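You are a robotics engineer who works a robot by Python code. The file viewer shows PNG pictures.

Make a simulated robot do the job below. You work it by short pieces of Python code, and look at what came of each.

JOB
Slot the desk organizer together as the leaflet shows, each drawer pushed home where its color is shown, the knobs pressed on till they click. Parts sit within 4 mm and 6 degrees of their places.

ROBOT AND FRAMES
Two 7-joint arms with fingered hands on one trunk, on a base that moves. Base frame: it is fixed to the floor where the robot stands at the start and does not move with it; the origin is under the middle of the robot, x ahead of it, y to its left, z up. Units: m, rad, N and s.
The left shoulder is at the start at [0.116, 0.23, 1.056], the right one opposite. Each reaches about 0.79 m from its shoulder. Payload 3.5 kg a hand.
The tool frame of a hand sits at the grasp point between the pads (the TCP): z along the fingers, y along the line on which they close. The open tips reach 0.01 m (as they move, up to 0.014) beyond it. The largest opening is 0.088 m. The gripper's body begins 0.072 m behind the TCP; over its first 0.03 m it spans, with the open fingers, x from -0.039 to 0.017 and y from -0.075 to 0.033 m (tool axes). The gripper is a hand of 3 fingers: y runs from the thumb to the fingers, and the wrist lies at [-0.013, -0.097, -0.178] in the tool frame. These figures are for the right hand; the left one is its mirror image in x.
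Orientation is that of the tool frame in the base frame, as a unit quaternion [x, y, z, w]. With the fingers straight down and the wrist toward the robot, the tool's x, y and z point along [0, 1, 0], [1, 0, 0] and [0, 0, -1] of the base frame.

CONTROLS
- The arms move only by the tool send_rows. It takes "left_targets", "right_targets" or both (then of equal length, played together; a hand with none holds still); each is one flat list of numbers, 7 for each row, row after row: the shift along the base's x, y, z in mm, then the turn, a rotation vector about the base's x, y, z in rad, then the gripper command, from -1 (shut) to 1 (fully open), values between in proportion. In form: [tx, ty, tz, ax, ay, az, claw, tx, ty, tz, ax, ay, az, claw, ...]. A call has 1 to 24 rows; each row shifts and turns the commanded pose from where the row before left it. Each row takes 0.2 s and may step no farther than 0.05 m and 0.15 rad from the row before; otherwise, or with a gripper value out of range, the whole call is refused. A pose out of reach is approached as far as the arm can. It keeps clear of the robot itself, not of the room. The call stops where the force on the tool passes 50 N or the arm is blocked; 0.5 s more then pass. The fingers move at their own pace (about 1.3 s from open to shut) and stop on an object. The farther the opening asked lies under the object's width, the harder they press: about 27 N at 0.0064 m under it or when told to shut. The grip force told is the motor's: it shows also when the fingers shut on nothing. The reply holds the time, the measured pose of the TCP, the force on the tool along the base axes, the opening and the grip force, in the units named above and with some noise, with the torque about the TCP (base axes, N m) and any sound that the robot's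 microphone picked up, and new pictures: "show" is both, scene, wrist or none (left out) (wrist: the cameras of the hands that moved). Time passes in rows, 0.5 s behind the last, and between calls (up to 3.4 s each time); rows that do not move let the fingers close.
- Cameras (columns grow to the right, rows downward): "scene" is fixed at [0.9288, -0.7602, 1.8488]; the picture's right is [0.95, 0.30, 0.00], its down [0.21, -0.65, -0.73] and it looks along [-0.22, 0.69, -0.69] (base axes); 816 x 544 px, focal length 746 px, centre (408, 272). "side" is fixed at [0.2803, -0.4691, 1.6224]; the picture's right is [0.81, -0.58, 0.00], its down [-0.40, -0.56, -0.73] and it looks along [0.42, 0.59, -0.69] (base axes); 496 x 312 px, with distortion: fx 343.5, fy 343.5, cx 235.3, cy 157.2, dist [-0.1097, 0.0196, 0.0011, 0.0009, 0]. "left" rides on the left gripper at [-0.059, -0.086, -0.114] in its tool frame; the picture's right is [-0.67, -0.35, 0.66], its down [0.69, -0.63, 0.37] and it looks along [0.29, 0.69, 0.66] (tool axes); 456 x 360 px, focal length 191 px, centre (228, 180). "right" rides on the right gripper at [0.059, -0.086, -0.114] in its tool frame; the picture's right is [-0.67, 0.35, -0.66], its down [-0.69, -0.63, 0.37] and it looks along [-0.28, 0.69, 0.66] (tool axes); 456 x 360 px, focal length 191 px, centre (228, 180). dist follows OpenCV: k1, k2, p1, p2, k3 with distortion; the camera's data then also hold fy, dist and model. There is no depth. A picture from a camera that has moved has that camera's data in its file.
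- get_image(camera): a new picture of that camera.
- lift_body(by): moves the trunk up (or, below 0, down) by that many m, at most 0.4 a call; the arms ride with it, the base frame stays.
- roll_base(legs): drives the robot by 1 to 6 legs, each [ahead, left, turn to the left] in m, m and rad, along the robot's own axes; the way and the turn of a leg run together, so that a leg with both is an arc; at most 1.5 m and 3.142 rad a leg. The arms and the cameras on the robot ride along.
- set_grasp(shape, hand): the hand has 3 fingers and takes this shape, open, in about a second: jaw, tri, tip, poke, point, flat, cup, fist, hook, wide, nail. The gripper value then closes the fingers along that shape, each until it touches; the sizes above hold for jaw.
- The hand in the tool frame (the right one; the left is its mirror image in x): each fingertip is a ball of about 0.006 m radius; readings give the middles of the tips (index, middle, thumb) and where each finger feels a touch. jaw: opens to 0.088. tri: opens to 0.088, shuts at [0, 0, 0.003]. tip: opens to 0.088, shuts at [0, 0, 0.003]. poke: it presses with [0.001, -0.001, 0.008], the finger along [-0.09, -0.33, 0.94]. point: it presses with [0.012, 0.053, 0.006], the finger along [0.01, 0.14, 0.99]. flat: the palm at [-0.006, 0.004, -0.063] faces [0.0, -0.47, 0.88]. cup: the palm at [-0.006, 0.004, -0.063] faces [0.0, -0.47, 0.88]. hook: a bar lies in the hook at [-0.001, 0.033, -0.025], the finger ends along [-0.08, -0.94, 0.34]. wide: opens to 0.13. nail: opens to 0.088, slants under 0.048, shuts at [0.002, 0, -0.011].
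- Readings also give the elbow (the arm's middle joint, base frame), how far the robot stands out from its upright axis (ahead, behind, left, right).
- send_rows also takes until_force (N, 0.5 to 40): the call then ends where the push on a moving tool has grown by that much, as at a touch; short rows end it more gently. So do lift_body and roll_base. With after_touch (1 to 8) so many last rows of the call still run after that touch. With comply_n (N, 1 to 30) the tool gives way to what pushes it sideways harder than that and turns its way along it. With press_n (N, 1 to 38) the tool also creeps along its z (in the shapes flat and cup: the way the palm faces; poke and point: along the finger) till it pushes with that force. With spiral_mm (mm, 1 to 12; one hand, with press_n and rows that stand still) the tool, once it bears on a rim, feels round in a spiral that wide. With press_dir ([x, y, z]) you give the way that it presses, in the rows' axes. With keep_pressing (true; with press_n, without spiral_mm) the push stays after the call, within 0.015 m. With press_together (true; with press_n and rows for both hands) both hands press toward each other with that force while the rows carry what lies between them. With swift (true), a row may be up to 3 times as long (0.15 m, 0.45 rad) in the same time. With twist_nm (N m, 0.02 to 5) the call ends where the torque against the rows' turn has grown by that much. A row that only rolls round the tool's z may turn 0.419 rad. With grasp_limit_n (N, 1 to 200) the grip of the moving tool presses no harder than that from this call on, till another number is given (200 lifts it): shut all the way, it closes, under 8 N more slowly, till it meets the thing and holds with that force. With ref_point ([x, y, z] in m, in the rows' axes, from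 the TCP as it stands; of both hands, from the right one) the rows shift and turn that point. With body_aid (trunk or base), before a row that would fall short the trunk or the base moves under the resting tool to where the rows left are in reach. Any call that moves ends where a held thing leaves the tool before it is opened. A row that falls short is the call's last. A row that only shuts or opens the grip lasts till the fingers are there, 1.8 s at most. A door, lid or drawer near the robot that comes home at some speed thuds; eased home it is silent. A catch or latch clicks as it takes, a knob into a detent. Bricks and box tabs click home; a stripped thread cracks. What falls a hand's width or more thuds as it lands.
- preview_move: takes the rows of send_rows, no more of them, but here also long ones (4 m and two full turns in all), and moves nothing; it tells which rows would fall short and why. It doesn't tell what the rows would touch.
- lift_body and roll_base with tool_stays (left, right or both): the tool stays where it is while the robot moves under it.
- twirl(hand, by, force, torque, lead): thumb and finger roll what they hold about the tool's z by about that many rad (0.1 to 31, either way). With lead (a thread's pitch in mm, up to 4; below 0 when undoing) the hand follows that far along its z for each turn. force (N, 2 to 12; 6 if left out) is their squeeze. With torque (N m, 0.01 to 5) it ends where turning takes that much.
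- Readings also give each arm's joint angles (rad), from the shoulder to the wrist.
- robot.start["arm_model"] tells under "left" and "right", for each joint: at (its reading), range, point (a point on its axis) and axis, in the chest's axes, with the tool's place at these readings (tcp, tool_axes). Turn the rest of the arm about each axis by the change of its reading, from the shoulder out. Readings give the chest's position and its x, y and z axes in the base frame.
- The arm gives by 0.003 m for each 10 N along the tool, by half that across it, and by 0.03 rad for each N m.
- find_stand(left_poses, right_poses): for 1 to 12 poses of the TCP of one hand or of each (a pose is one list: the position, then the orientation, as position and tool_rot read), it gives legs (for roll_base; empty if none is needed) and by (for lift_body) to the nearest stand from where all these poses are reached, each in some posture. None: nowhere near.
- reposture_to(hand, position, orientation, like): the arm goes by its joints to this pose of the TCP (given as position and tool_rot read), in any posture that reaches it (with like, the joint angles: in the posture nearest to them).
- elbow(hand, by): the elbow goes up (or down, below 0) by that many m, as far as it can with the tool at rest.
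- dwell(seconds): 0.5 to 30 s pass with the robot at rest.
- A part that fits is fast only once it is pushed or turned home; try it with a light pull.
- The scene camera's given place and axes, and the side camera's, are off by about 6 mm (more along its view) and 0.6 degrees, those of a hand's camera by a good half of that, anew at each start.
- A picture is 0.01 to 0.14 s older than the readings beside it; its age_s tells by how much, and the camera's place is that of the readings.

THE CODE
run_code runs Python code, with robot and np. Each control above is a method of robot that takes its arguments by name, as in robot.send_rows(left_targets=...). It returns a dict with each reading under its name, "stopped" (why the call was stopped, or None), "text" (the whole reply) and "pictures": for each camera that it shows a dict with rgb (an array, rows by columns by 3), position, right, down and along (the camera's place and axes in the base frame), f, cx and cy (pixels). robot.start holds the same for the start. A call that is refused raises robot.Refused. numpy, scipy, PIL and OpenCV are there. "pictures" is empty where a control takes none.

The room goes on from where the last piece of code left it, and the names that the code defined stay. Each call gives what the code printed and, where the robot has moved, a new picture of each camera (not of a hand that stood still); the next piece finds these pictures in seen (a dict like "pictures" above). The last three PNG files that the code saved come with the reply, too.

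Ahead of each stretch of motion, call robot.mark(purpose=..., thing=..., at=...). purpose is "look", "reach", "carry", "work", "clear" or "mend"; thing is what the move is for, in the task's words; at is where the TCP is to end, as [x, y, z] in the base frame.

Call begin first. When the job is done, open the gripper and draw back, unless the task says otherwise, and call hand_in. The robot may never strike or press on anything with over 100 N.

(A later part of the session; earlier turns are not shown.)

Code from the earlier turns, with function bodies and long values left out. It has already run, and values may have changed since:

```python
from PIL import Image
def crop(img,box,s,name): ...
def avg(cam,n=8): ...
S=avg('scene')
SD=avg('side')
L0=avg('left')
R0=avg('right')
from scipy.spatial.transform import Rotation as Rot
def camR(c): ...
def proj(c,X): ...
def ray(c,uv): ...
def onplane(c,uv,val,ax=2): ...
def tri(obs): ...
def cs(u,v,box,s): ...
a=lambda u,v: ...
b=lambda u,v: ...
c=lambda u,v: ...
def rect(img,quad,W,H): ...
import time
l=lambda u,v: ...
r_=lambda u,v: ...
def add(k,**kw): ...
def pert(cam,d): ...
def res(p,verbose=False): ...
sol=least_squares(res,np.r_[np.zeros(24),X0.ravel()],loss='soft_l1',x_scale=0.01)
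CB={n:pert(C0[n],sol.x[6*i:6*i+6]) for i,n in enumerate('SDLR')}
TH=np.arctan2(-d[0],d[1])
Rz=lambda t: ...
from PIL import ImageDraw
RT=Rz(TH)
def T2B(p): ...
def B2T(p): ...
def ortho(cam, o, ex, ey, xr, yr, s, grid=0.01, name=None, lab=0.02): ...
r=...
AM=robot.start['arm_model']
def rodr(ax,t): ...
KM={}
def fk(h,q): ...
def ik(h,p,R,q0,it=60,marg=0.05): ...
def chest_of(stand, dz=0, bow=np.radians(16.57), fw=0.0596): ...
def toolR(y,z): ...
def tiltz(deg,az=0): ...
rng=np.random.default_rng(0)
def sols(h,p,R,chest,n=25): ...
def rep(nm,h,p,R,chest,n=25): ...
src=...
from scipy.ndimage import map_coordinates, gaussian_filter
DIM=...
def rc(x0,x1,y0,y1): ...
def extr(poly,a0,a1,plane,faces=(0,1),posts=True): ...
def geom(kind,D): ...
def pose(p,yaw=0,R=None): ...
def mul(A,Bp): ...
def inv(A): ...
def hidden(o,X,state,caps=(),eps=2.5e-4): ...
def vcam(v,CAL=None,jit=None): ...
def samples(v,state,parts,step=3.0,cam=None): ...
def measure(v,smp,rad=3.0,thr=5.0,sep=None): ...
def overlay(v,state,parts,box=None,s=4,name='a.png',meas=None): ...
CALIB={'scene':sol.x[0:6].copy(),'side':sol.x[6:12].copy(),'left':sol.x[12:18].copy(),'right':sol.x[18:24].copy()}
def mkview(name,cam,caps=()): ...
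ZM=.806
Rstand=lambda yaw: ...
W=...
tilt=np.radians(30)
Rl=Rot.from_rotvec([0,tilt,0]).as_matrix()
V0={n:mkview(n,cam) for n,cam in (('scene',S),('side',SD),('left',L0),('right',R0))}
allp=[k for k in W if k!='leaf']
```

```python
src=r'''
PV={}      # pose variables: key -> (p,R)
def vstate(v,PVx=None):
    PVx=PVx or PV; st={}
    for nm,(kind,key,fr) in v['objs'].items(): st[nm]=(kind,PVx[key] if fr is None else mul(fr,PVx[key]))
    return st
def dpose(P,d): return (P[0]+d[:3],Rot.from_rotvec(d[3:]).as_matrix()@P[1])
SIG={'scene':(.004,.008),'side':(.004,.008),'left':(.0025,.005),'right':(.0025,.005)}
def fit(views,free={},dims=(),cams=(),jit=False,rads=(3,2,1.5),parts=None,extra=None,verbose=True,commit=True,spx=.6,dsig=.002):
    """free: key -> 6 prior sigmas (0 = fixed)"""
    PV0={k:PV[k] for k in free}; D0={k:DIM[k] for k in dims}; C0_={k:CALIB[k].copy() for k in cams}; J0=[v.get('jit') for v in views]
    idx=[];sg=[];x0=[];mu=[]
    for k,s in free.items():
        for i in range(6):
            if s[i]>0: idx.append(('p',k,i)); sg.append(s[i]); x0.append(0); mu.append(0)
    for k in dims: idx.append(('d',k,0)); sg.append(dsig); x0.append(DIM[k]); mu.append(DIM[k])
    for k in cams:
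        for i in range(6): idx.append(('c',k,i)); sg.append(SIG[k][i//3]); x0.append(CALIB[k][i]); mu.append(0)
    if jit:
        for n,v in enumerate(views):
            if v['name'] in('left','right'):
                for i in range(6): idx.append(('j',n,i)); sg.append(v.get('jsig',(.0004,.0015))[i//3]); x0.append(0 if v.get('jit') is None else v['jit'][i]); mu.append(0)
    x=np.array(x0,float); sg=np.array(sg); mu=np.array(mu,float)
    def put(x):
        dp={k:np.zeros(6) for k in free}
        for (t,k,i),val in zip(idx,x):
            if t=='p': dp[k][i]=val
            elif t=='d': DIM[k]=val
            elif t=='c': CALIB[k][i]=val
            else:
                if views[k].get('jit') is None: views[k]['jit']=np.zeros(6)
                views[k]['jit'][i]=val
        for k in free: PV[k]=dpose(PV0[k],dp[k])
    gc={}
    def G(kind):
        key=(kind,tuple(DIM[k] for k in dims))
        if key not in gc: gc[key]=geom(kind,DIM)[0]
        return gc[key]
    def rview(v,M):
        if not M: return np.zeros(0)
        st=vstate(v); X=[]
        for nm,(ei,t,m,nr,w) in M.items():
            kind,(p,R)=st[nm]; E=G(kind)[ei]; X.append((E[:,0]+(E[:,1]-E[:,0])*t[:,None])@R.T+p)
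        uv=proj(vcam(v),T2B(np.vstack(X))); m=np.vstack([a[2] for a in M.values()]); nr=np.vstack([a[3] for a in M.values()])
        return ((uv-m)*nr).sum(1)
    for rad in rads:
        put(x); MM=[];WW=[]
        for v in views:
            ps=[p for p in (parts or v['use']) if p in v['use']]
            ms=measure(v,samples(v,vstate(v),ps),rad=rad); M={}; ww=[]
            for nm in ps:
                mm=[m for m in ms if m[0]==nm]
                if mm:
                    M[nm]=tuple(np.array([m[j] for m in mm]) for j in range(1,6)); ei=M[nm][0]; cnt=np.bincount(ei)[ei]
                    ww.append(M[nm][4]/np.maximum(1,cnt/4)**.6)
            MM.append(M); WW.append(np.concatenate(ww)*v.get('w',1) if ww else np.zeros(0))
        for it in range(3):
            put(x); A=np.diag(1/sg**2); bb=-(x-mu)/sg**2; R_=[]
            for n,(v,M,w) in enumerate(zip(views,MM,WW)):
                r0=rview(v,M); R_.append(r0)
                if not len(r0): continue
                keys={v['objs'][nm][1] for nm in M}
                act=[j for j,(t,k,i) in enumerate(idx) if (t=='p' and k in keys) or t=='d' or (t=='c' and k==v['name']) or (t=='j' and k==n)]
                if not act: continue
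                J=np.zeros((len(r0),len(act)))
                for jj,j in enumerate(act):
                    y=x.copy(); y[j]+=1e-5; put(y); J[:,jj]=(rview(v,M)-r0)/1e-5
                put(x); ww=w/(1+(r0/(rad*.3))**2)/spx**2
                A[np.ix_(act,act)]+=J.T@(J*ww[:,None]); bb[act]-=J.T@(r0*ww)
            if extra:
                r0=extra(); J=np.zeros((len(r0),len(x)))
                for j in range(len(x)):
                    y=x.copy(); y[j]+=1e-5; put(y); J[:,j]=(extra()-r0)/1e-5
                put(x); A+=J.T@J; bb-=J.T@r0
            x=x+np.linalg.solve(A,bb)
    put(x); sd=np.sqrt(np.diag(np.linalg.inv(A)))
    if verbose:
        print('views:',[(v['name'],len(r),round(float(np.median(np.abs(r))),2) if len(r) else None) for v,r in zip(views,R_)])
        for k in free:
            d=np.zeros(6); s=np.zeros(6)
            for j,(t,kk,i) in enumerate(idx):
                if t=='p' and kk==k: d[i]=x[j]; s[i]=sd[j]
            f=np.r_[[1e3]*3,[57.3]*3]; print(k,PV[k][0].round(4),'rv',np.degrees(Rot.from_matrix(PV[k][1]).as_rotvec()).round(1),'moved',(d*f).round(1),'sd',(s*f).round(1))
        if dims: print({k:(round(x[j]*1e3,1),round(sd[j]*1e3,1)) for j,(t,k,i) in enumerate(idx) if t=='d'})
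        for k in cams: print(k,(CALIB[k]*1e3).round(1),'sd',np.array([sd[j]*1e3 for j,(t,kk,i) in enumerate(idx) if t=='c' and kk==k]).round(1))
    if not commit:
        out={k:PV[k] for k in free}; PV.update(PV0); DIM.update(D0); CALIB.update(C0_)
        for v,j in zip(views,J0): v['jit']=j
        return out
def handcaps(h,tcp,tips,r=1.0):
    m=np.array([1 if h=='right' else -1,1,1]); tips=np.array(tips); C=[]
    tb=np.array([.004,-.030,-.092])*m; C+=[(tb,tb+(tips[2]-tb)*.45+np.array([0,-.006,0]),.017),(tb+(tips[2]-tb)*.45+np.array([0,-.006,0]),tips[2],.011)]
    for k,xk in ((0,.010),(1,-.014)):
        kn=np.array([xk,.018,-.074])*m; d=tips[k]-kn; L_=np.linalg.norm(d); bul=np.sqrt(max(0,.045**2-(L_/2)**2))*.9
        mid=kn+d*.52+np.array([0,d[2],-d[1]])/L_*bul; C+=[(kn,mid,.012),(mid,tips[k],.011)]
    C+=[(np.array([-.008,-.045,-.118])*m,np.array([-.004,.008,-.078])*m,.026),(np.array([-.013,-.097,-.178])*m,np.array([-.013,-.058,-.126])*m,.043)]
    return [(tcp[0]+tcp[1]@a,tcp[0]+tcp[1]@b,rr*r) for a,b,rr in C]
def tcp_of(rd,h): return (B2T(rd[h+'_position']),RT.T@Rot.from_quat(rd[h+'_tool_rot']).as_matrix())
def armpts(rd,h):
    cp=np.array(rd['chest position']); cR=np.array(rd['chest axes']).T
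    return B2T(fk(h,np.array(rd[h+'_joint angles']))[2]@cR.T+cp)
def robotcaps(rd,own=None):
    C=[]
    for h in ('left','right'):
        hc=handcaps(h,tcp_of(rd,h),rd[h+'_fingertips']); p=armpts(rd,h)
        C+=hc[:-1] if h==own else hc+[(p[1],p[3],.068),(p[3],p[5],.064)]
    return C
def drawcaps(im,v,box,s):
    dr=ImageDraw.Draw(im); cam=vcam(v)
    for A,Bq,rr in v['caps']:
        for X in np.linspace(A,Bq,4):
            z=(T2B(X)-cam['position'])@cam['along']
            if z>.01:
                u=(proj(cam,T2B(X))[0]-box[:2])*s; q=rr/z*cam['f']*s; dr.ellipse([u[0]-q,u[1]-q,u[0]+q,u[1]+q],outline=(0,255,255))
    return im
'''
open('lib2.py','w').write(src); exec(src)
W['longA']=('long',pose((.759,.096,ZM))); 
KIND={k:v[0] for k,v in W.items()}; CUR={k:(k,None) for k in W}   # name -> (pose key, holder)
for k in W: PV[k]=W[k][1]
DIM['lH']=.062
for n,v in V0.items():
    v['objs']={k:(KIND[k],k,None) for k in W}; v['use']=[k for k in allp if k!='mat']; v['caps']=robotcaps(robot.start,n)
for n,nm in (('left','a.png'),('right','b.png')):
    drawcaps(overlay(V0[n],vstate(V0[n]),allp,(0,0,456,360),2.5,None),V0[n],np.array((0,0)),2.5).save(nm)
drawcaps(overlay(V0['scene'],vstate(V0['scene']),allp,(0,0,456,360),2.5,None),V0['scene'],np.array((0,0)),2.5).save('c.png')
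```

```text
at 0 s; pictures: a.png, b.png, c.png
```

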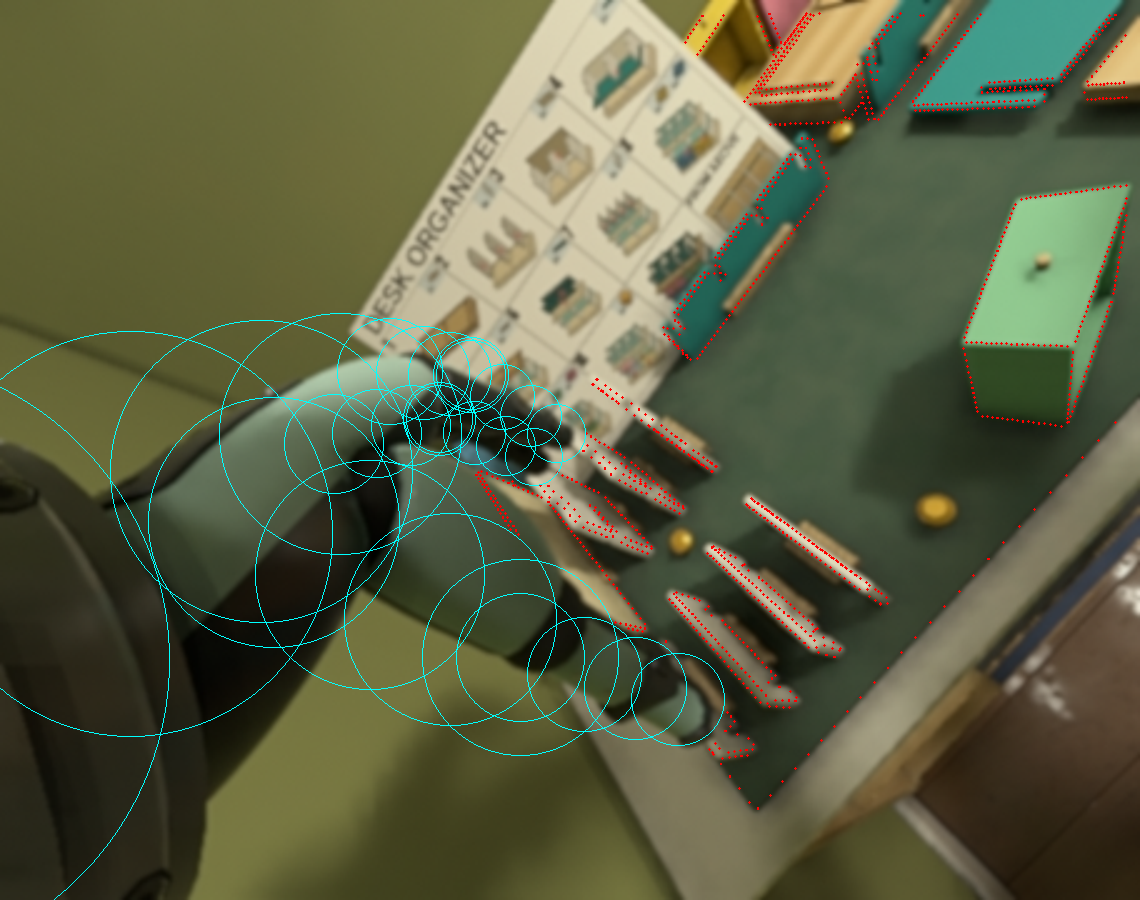

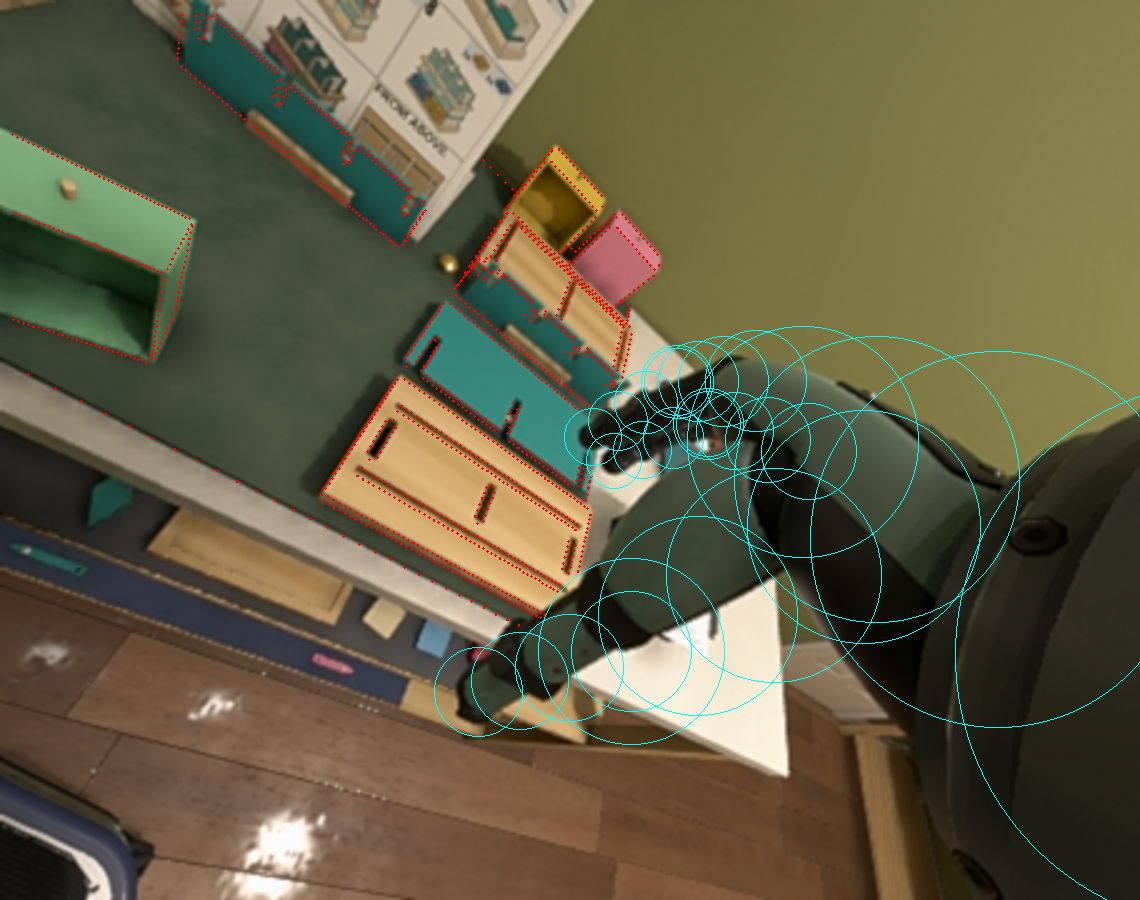

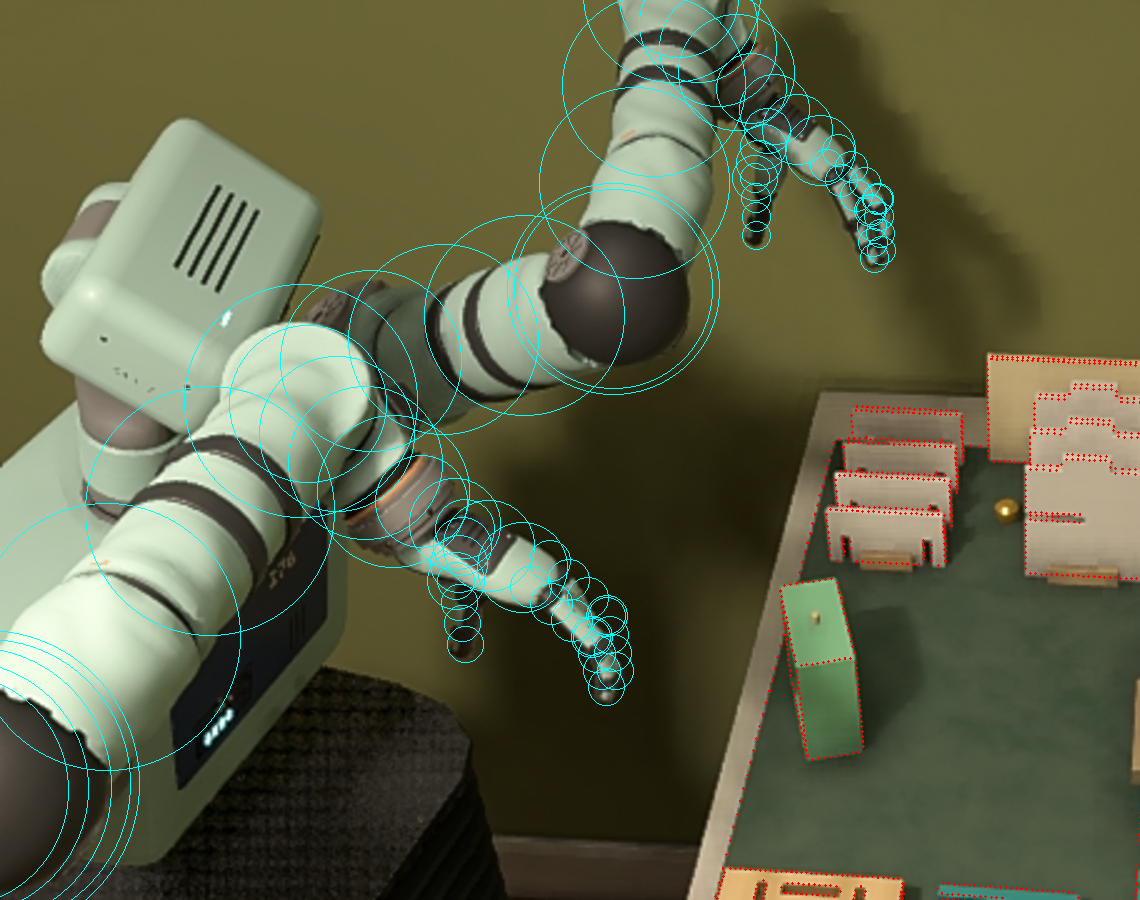

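```python
def handcaps(h,tcp,tips,r=1.0):
    m=np.array([1 if h=='right' else -1,1,1]); tips=np.array(tips); C=[]
    tb=np.array([.005,-.016,-.078])*m; tm=tb+(tips[2]-tb)*.42+np.array([0,-.002,0]); C+=[(tb,tm,.0165),(tm,tips[2],.0105)]
    for k,xk in ((0,.008),(1,-.014)):
        kn=np.array([xk,.016,-.070])*m; d=tips[k]-kn; L_=np.linalg.norm(d); bul=np.sqrt(max(0,.043**2-(L_/2)**2))*.85
        mid=kn+d*.52+np.array([0,d[2],-d[1]])/L_*bul; C+=[(kn,mid,.0105),(mid,tips[k],.0095)]
    C+=[(np.array([-.010,-.045,-.118])*m,np.array([-.004,.004,-.078])*m,.024),(np.array([-.013,-.097,-.178])*m,np.array([-.013,-.062,-.131])*m,.042)]
    return [(tcp[0]+tcp[1]@a,tcp[0]+tcp[1]@b,rr*r) for a,b,rr in C]
def robotcaps(rd,own=None):
    C=[]
    for h in ('left','right'):
        hc=handcaps(h,tcp_of(rd,h),rd[h+'_fingertips']); p=armpts(rd,h)
        C+=hc[:-1] if h==own else hc+[(p[1],p[3],.056),(p[3],p[5],.052)]
    return C
for n,v in V0.items(): v['caps']=robotcaps(robot.start,n)
V0['side']['caps']+=[(np.array([.1,-.02,1.2]),np.array([.1,-.02,1.3]),.11)]
PL=(.004,.004,.004,0,0,.03)
flat=['up1','up2','up3','back','longA','longB','s1','s2','s3','s4']
def ex0():
    z=[PV[k][0][2] for k in flat]+[PV['base'][0][2]-DIM['bH']]+[PV[k][0][2]-DIM['wD'] for k in ('green','yellow','pink')]
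    return (np.array(z)-np.mean(z))/.0002
t0=time.time()
fit(list(V0.values()),{k:PL for k in allp if k!='mat'},dims=[k for k in DIM if k not in('mU','mV','wt')],cams=list(CALIB),rads=(3.5,2.5,1.5),extra=ex0)
print(time.time()-t0)
overlay(V0['scene'],vstate(V0['scene']),allp,(300,130,520,350),5,'a.png'); overlay(V0['right'],vstate(V0['right']),allp,(0,0,280,280),4,'b.png'); overlay(V0['side'],vstate(V0['side']),allp,(90,70,380,312),4,'c.png')
```

```text
views: [('scene', 1183, 0.14), ('side', 469, 0.09), ('left', 481, 0.24), ('right', 498, 0.14)]
base [ 0.8529 -0.2048  0.8387] rv [0.  0.  0.1] moved [0.4 0.2 0.7 0.  0.  0.1] sd [1.1 1.1 1.  0.  0.  0.2]
top [ 0.5267 -0.2041  0.8323] rv [0. 0. 0.] moved [ 0.2  0.9 -1.4  0.   0.   0. ] sd [1.  1.  0.9 0.  0.  0.1]
shelf [ 0.6641 -0.2007  0.8249] rv [  0.    0.  179.4] moved [ 0.6  0.3 -2.1  0.   0.   0.1] sd [1.  1.  1.1 0.  0.  0.2]
up1 [0.6964 0.2875 0.8078] rv [ 0.   0.  -0.1] moved [-0.6 -2.   1.8  0.   0.  -0.1] sd [1.  1.1 0.9 0.  0.  0.7]
up2 [0.6965 0.34   0.8078] rv [ 0.   0.  -0.6] moved [-0.5  0.5  1.8  0.   0.  -0.6] sd [1.1 1.1 0.9 0.  0.  0.7]
up3 [0.6964 0.3922 0.8078] rv [ 0.   0.  -0.4] moved [-0.6  2.7  1.8  0.   0.  -0.4] sd [1.1 1.1 0.9 0.  0.  0.6]
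back [0.7085 0.4446 0.8078] rv [ 0.   0.  89.7] moved [-0.5 -0.4  1.8  0.   0.  -0.3] sd [1.3 1.6 0.9 0.  0.  0.5]
longA [0.7592 0.0983 0.8078] rv [0.  0.  0.1] moved [0.2 2.3 1.8 0.  0.  0.1] sd [1.  1.1 0.9 0.  0.  0.3]
longB [ 0.7593 -0.201   0.8078] rv [0. 0. 0.] moved [ 1.3 -4.   1.8  0.   0.   0. ] sd [1.  1.5 0.9 0.  0.  0.2]
s1 [0.5265 0.293  0.8078] rv [0.  0.  0.1] moved [-0.5 -1.   1.8  0.   0.   0.1] sd [1.1 1.  0.9 0.  0.  0.6]
s2 [0.5264 0.3413 0.8078] rv [0.  0.  0.2] moved [-0.6 -0.7  1.8  0.   0.   0.2] sd [1.1 1.1 0.9 0.  0.  0.7]
s3 [0.5267 0.3894 0.8078] rv [0.  0.  0.1] moved [-0.3 -0.6  1.8  0.   0.   0.1] sd [1.1 1.1 0.9 0.  0.  0.5]
s4 [0.5263 0.437  0.8078] rv [ 0.   0.  -0.1] moved [-0.7 -1.   1.8  0.   0.  -0.1] sd [1.2 1.5 0.9 0.  0.  1.5]
green [0.5033 0.1012 0.9063] rv [ 117.7   18.4 -117.7] moved [-0.7  0.5 -0.7  0.   0.   0.2] sd [0.9 0.9 0.9 0.  0.  0.2]
yellow [ 0.9752 -0.1286  0.9062] rv [ 126.9    0.8 -126.9] moved [ 0.2  0.4 -0.8  0.   0.  -0. ] sd [1.1 1.2 0.9 0.  0.  0.3]
pink [ 0.9853 -0.2462  0.9062] rv [ 1.1 90.  -1.1] moved [ 0.3  1.5 -0.8  0.   0.   0. ] sd [1.2 1.2 0.9 0.  0.  0.3]
{'bU': (np.float64(132.9), np.float64(0.6)), 'bV': (np.float64(240.6), np.float64(0.6)), 'bH': (np.float64(30.8), np.float64(0.5)), 'sx0': (np.float64(-50.0), np.float64(0.6)), 'sx1': (np.float64(50.5), np.float64(2.0)), 'sw': (np.float64(8.0), np.float64(0.3)), 'pitch': (np.float64(105.2), np.float64(0.2)), 'bkx': (np.float64(55.5), np.float64(0.4)), 'bkw': (np.float64(5.7), np.float64(0.5)), 'bkl': (np.float64(218.0), np.float64(1.5)), 'tU': (np.float64(128.2), np.float64(0.5)), 'tV': (np.float64(240.9), np.float64(0.6)), 'tH': (np.float64(13.2), np.float64(0.5)), 'mL': (np.float64(41.1), np.float64(0.7)), 'mW': (np.float64(8.7), np.float64(0.4)),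 'gx': (np.float64(35.0), np.float64(0.2)), 'gw': (np.float64(6.4), np.float64(0.3)), 'gl': (np.float64(220.9), np.float64(1.2)), 'hU': (np.float64(99.6), np.float64(0.8)), 'hV': (np.float64(239.8), np.float64(0.8)), 'hT': (np.float64(4.8), np.float64(1.0)), 'hs': (np.float64(9.2), np.float64(0.5)), 'hd': (np.float64(50.2), np.float64(0.6)), 'uU': (np.float64(100.4), np.float64(0.7)), 'uH': (np.float64(111.9), np.float64(0.6)), 'uT': (np.float64(8.3), np.float64(0.5)), 'tab': (np.float64(39.3), np.float64(0.9)), 'tabH': (np.float64(12.7), np.float64(0.6)), 'uz': (np.float64(64.0), np.float64(1.0)), 'us': (np.float64(7.4), np.float64(1.5)), 'ud': (np.float64(50.0), np.float64(2.0)), 'kL': (np.float64(217.7), np.float64(1.4)), 'kH': (np.float64(112.0), np.float64(2.0)), 'kT': (np.float64(4.2), np.float64(1.9)), 'lL': (np.float64(225.6), np.float64(1.2)), 'lH': (np.float64(61.3), np.float64(1.7)), 'lT': (np.float64(5.4), np.float64(0.6)), 'ln1': (np.float64(34.3), np.float64(0.7)), 'ln2': (np.float64(98.5), np.float64(0.7)), 'lnw': (np.float64(7.1), np.float64(1.1)), 'lnd': (np.float64(26.0), np.float64(2.0)), 'dL': (np.float64(100.5), np.float64(0.8)), 'dH': (np.float64(55.0), np.float64(1.3)), 'dT': (np.float64(6.8), np.float64(0.4)), 'dn': (np.float64(35.4), np.float64(0.5)), 'dnw': (np.float64(6.6), np.float64(0.9)), 'dnd': (np.float64(28.2), np.float64(1.7)), 'wW': (np.float64(94.5), np.float64(0.3)), 'wH': (np.float64(44.1), np.float64(0.2)), 'wD': (np.float64(98.4), np.float64(0.4))}
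scene [ -0.3   2.5   3.5   3.6  -6.2 -15.1] sd [2.5 2.1 2.2 1.4 1.7 1.6]
side [ 1.3  0.3 -4.3  0.6  1.5  5.2] sd [2.3 2.4 1.9 2.2 2.  1.6]
left [-0.1 -0.1  5.7  1.2  2.  -2.2] sd [1.2 1.1 1.2 1.7 2.1 1.7]
right [-1.3  2.3 -1.4 -6.4  0.6  2.1] sd [1.3 1.2 1.1 1.9 1.9 2. ]
15.736232042312622
at 0 s; pictures: a.png, b.png, c.png
```

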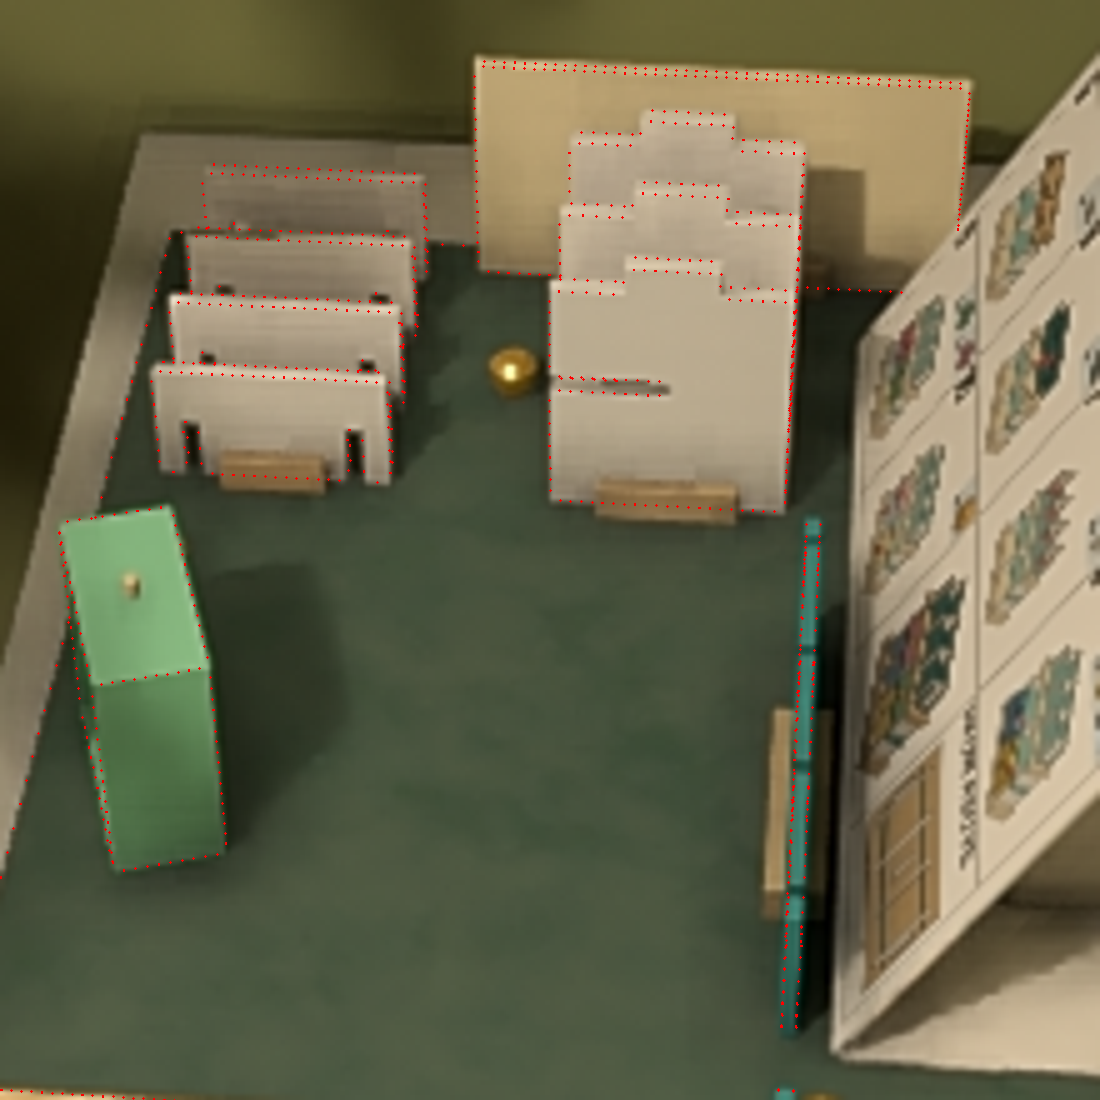

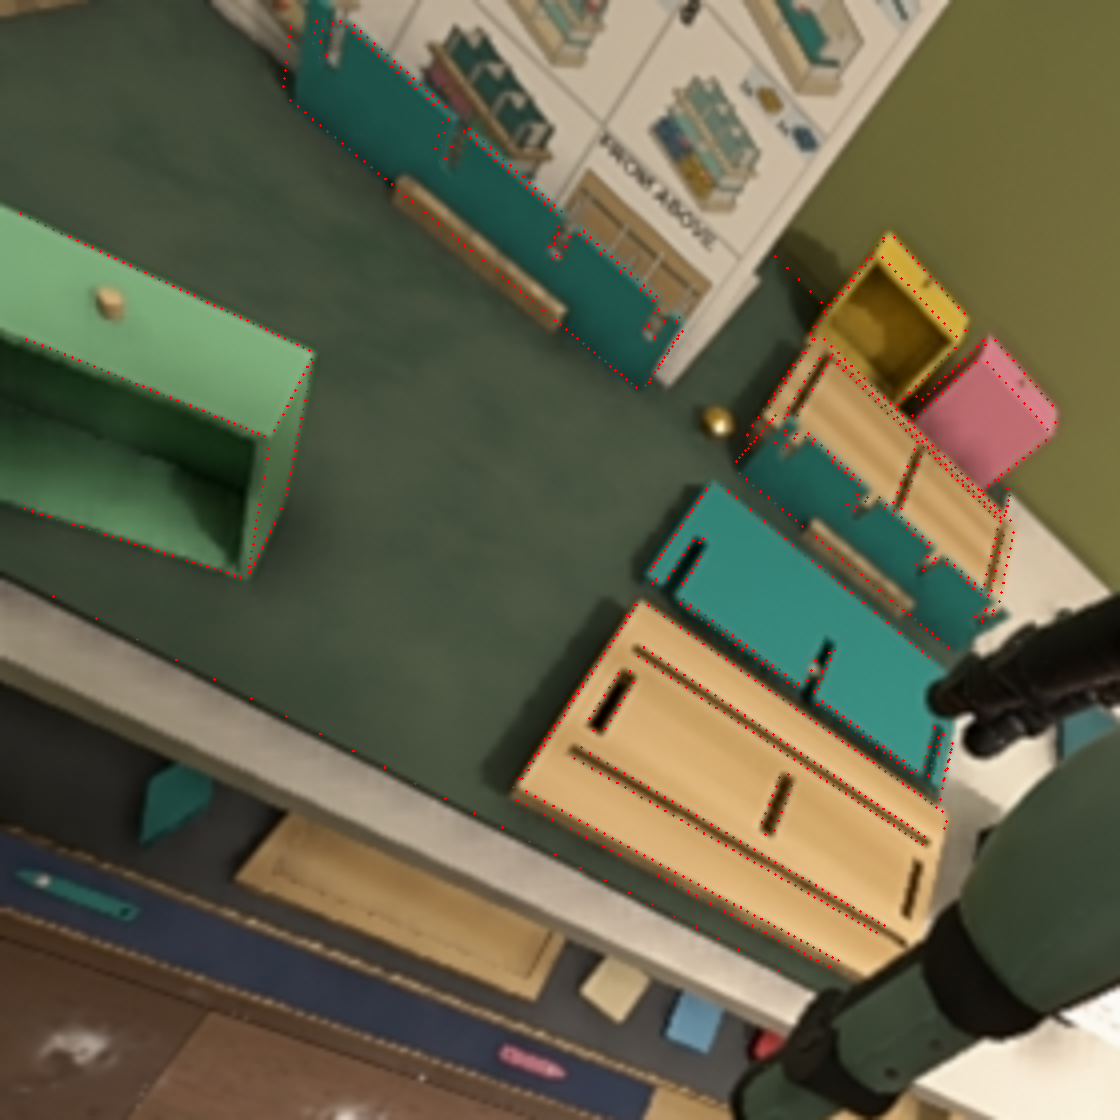

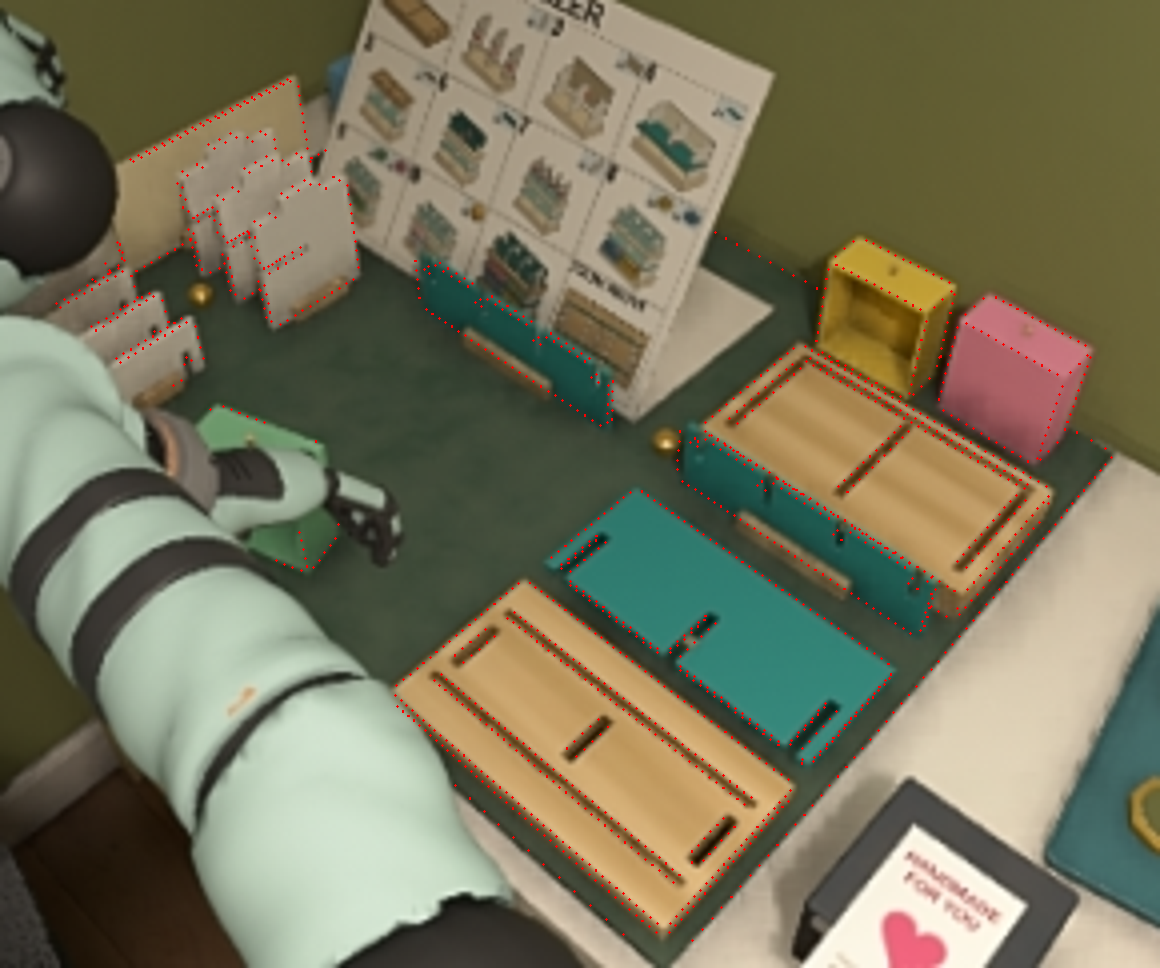

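```python
DIM.update(lL=.220,lH=.066,ln1=.0325,ln2=.0975,lT=.006,lnd=.028)
PV['longA']=pose((.7592,.0935,.8078)); PV['longB']=pose((.7593,-.206,.8078))
fit(list(V0.values()),{k:(.004,.004,0,0,0,.02) for k in('longA','longB')},dims=['lL','lH','ln1','ln2','lT','lnw','lnd'],parts=['longA','longB'],rads=(3,2,1.5))
overlay(V0['scene'],vstate(V0['scene']),['longA','longB'],name='a.png'); overlay(V0['right'],vstate(V0['right']),['longA','longB'],name='b.png')
ps=[robot.get_image(camera='right')['pictures']['right'] for i in range(6)]
for p in ps: print(p['position'],p['along'],p['age_s'])
print(robot.get_image(camera='right').keys())
```

```text
views: [('scene', 35, 0.12), ('side', 45, 0.15), ('left', 51, 0.39), ('right', 72, 0.88)]
longA [0.7592 0.0956 0.8078] rv [0.  0.  0.1] moved [0.  2.1 0.  0.  0.  0.1] sd [0.4 0.6 0.  0.  0.  0.3]
longB [ 0.7594 -0.2044  0.8078] rv [0.  0.  0.1] moved [0.1 1.6 0.  0.  0.  0.1] sd [0.3 1.4 0.  0.  0.  0.2]
{'lL': (np.float64(220.3), np.float64(1.1)), 'lH': (np.float64(66.0), np.float64(2.0)), 'ln1': (np.float64(31.8), np.float64(0.7)), 'ln2': (np.float64(96.3), np.float64(0.7)), 'lT': (np.float64(5.2), np.float64(0.6)), 'lnw': (np.float64(6.9), np.float64(1.3)), 'lnd': (np.float64(28.0), np.float64(2.0))}
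[0.3158 0.0116 1.1867] [ 0.6919 -0.2854 -0.6632] 0.039
[0.3158 0.0116 1.1867] [ 0.6919 -0.2854 -0.6632] 0.039
[0.3158 0.0116 1.1867] [ 0.6919 -0.2854 -0.6632] 0.039
[0.3158 0.0116 1.1867] [ 0.6919 -0.2854 -0.6632] 0.039
[0.3158 0.0116 1.1867] [ 0.6919 -0.2854 -0.6632] 0.039
[0.3158 0.0116 1.1867] [ 0.6919 -0.2854 -0.6632] 0.039
dict_keys(['stopped', 'text', 'taken', 'pictures'])
at 0 s; pictures: a.png, b.png
```

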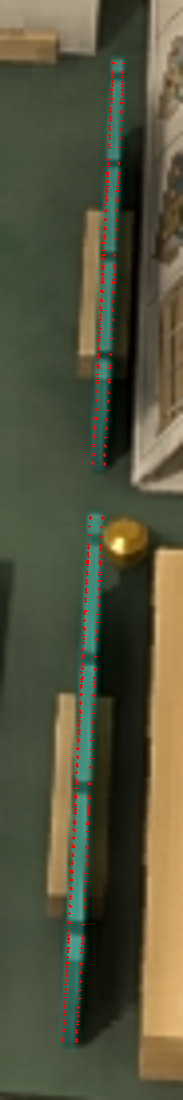

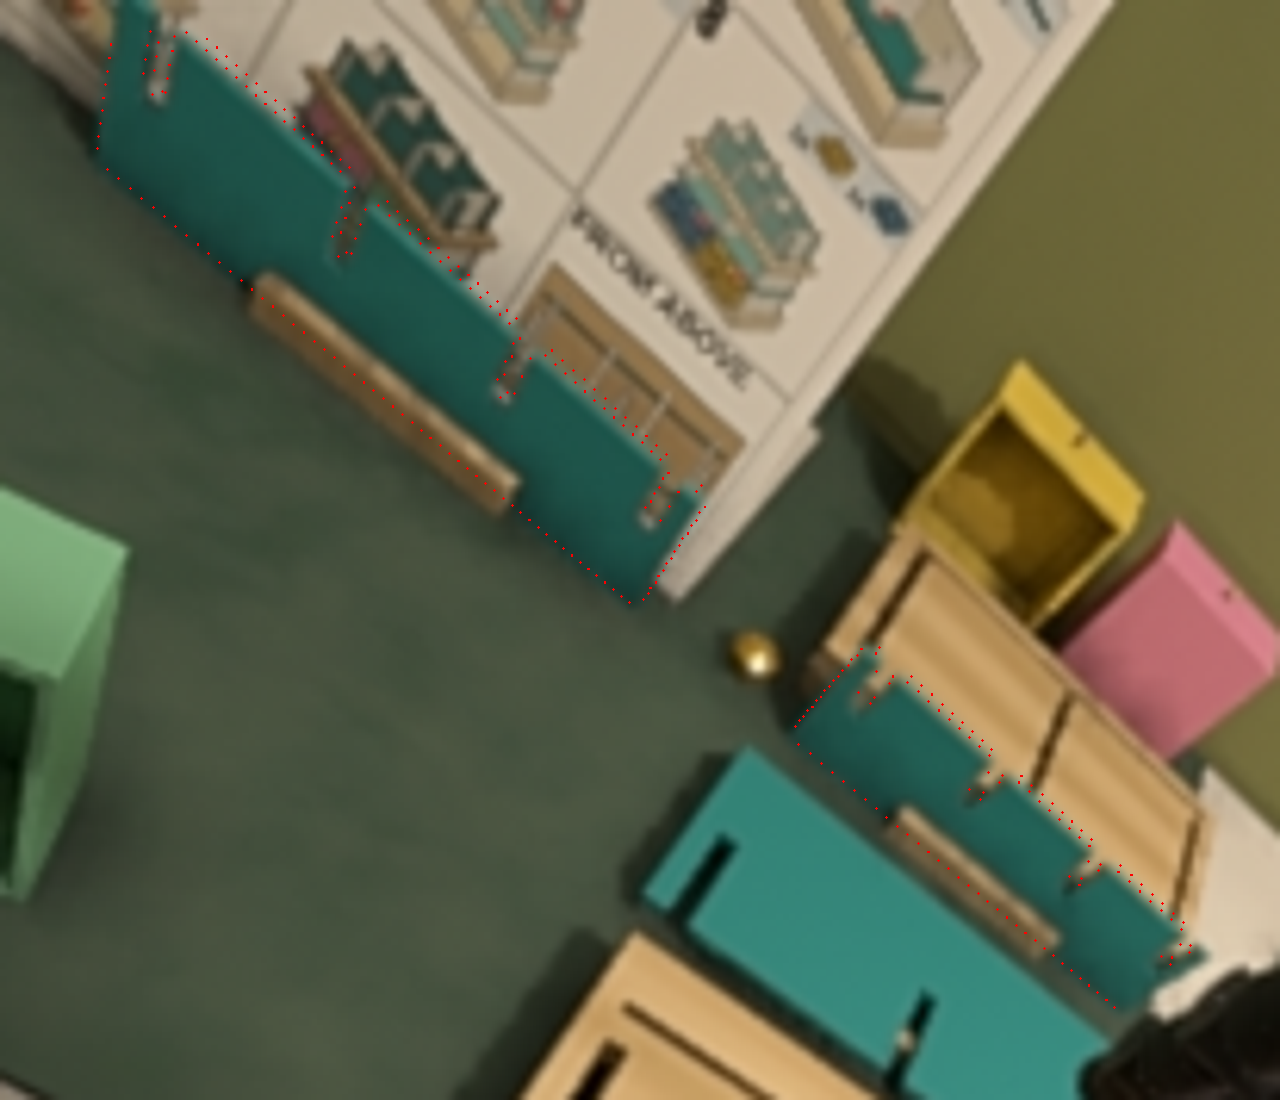

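```python
# check that nothing under the desk sticks out
def lineplane(cam,p,q):
    n=np.cross(B2T(ray(cam,p)),B2T(ray(cam,q))); return n, n@B2T(cam['position'])
n1,d1=lineplane(CB['R'],r_(0,912),r_(640,1130)); n2,d2=lineplane(CB['L'],l(925,1105),l(1144,890))
print('rail u,z',np.linalg.solve([[n1[0],n1[2]],[n2[0],n2[2]]],[d1-n1[1]*0.0,d2-n2[1]*0.3]))
src=r'''
LAST={'rd':robot.start}; CMD={}; GRIP={'left':1.0,'right':1.0}; LOG=[]
def show(rd,hands=('left','right'),extra=True):
    if rd.get('stopped'): print('STOPPED:',rd['stopped'])
    for h in hands:
        if h+'_position' not in rd: continue
        p,R=tcp_of(rd,h)
        print(h,'p',p.round(4),'y',R[:,1].round(3),'z',R[:,2].round(3),'F',B2T(rd[h+'_ft_force']).round(1),'M',B2T(rd[h+'_ft_torque']).round(2),'w',rd[h+'_grip_width'],'gf',rd[h+'_gripper_force'])
        if extra: print('   q',np.round(rd[h+'_joint angles'],2),'el',B2T(rd[h+'_elbow']).round(3),'tips',rd[h+'_fingertips'])
    known=('time_s','left_position','left_tool_rot','left_ft','right_ft','left_grip','right_grip','left_shape','right_shape','left_fingertips','right_fingertips','left_joint','right_joint','left_elbow','right_elbow','right_position','right_tool_rot','trunk travel','robot x','stands out','chest')
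    for ln in rd['text'].split('\n'):
        if ln.strip() and not ln.startswith(known): print('  >',ln)
def upd(rd):
    m=dict(LAST['rd']); m.update(rd); LAST['rd']=m; LOG.append({k:v for k,v in rd.items() if k!='pictures'}); return m
def stand():
    x,y,hd=LAST['rd']['robot x, y, heading']; p=B2T([x,y,0]); return np.array([p[0],p[1],hd-TH])
def leg_to(u,v,hd=0,frm=None):
    s=stand() if frm is None else frm; d=(Rz(-s[2])@np.array([u-s[0],v-s[1],0]))[:2]; t=hd-s[2]
    if abs(t)>1e-4: d=np.linalg.solve(np.array([[np.sin(t),-(1-np.cos(t))],[1-np.cos(t),np.sin(t)]])/t,d)
    return [float(d[0]),float(d[1]),float(t)]
def mark(purpose,thing,at): robot.mark(purpose=purpose,thing=thing,at=[float(round(x,4)) for x in T2B(at)])
def cur(h): return tcp_of(LAST['rd'],h)
def gw(w,mx=.088): return float(np.clip(2*w/mx-1,-1,1))
def snap(names,use,n=4):
    rd=LAST['rd']; out=[]
    for nm in names:
        v=mkview(nm,avg(nm,n),robotcaps(rd,nm)); v['t']=rd['time_s']
        if nm=='side':
            cp=B2T(rd['chest position']); cR=RT.T@np.array(rd['chest axes']).T; v['caps']+=[(cp+cR@[0,0,.1],cp+cR@[.02,0,.28],.12)]
        v['objs']={k:(KIND[k],CUR[k][0],None if CUR[k][1] is None else tcp_of(rd,CUR[k][1])) for k in CUR}; v['use']=list(use); out.append(v)
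    return out
'''
open('lib3.py','w').write(src); exec(src)
lg=leg_to(.165,-.2,0); print(lg)
mark('reach','upright',(.57,.22,1.094))
rd=upd(robot.roll_base(legs=[lg])); show(rd); print(stand(),rd['chest position'],rd['stands out'])
```

```text
rail u,z [0.4347 0.17  ]
[0.18301237378393875, -0.17998947707132676, 0.20688446117799528]
left p [0.5626 0.2247 1.0941] y [ 1.     0.001 -0.001] z [-0.001  0.002 -1.   ] F [1.3 1.3 0.5] M [-0.02  0.    0.02] w 0.0877 gf 0.0
   q [ 2.38  0.2   1.41  2.06 -0.6  -2.5  -0.74] el [ 0.531 -0.033  1.202] tips [[-0.0051, 0.0492, 0.0017], [0.0086, 0.0501, 0.0027], [-0.0005, -0.0501, 0.0011]]
right p [ 0.5603 -0.2447  1.0724] y [ 1.     0.001 -0.002] z [-0.002 -0.001 -1.   ] F [-0.3  0.7 -0.6] M [ 0.03  0.   -0.01] w 0.0875 gf 0.0
   q [ 2.47  1.04 -1.28  2.2  -2.09  1.98 -2.09] el [ 0.48  -0.543  1.245] tips [[0.005, 0.0494, 0.0014], [-0.0087, 0.0498, 0.0022], [0.0002, -0.0497, 0.001]]
[ 0.1597 -0.1976  0.0011] [0.2529, -0.148, 1.0385] [0.468, 0.264, 0.492, 0.406]
at 2 s; pictures: scene, right, left, side
```

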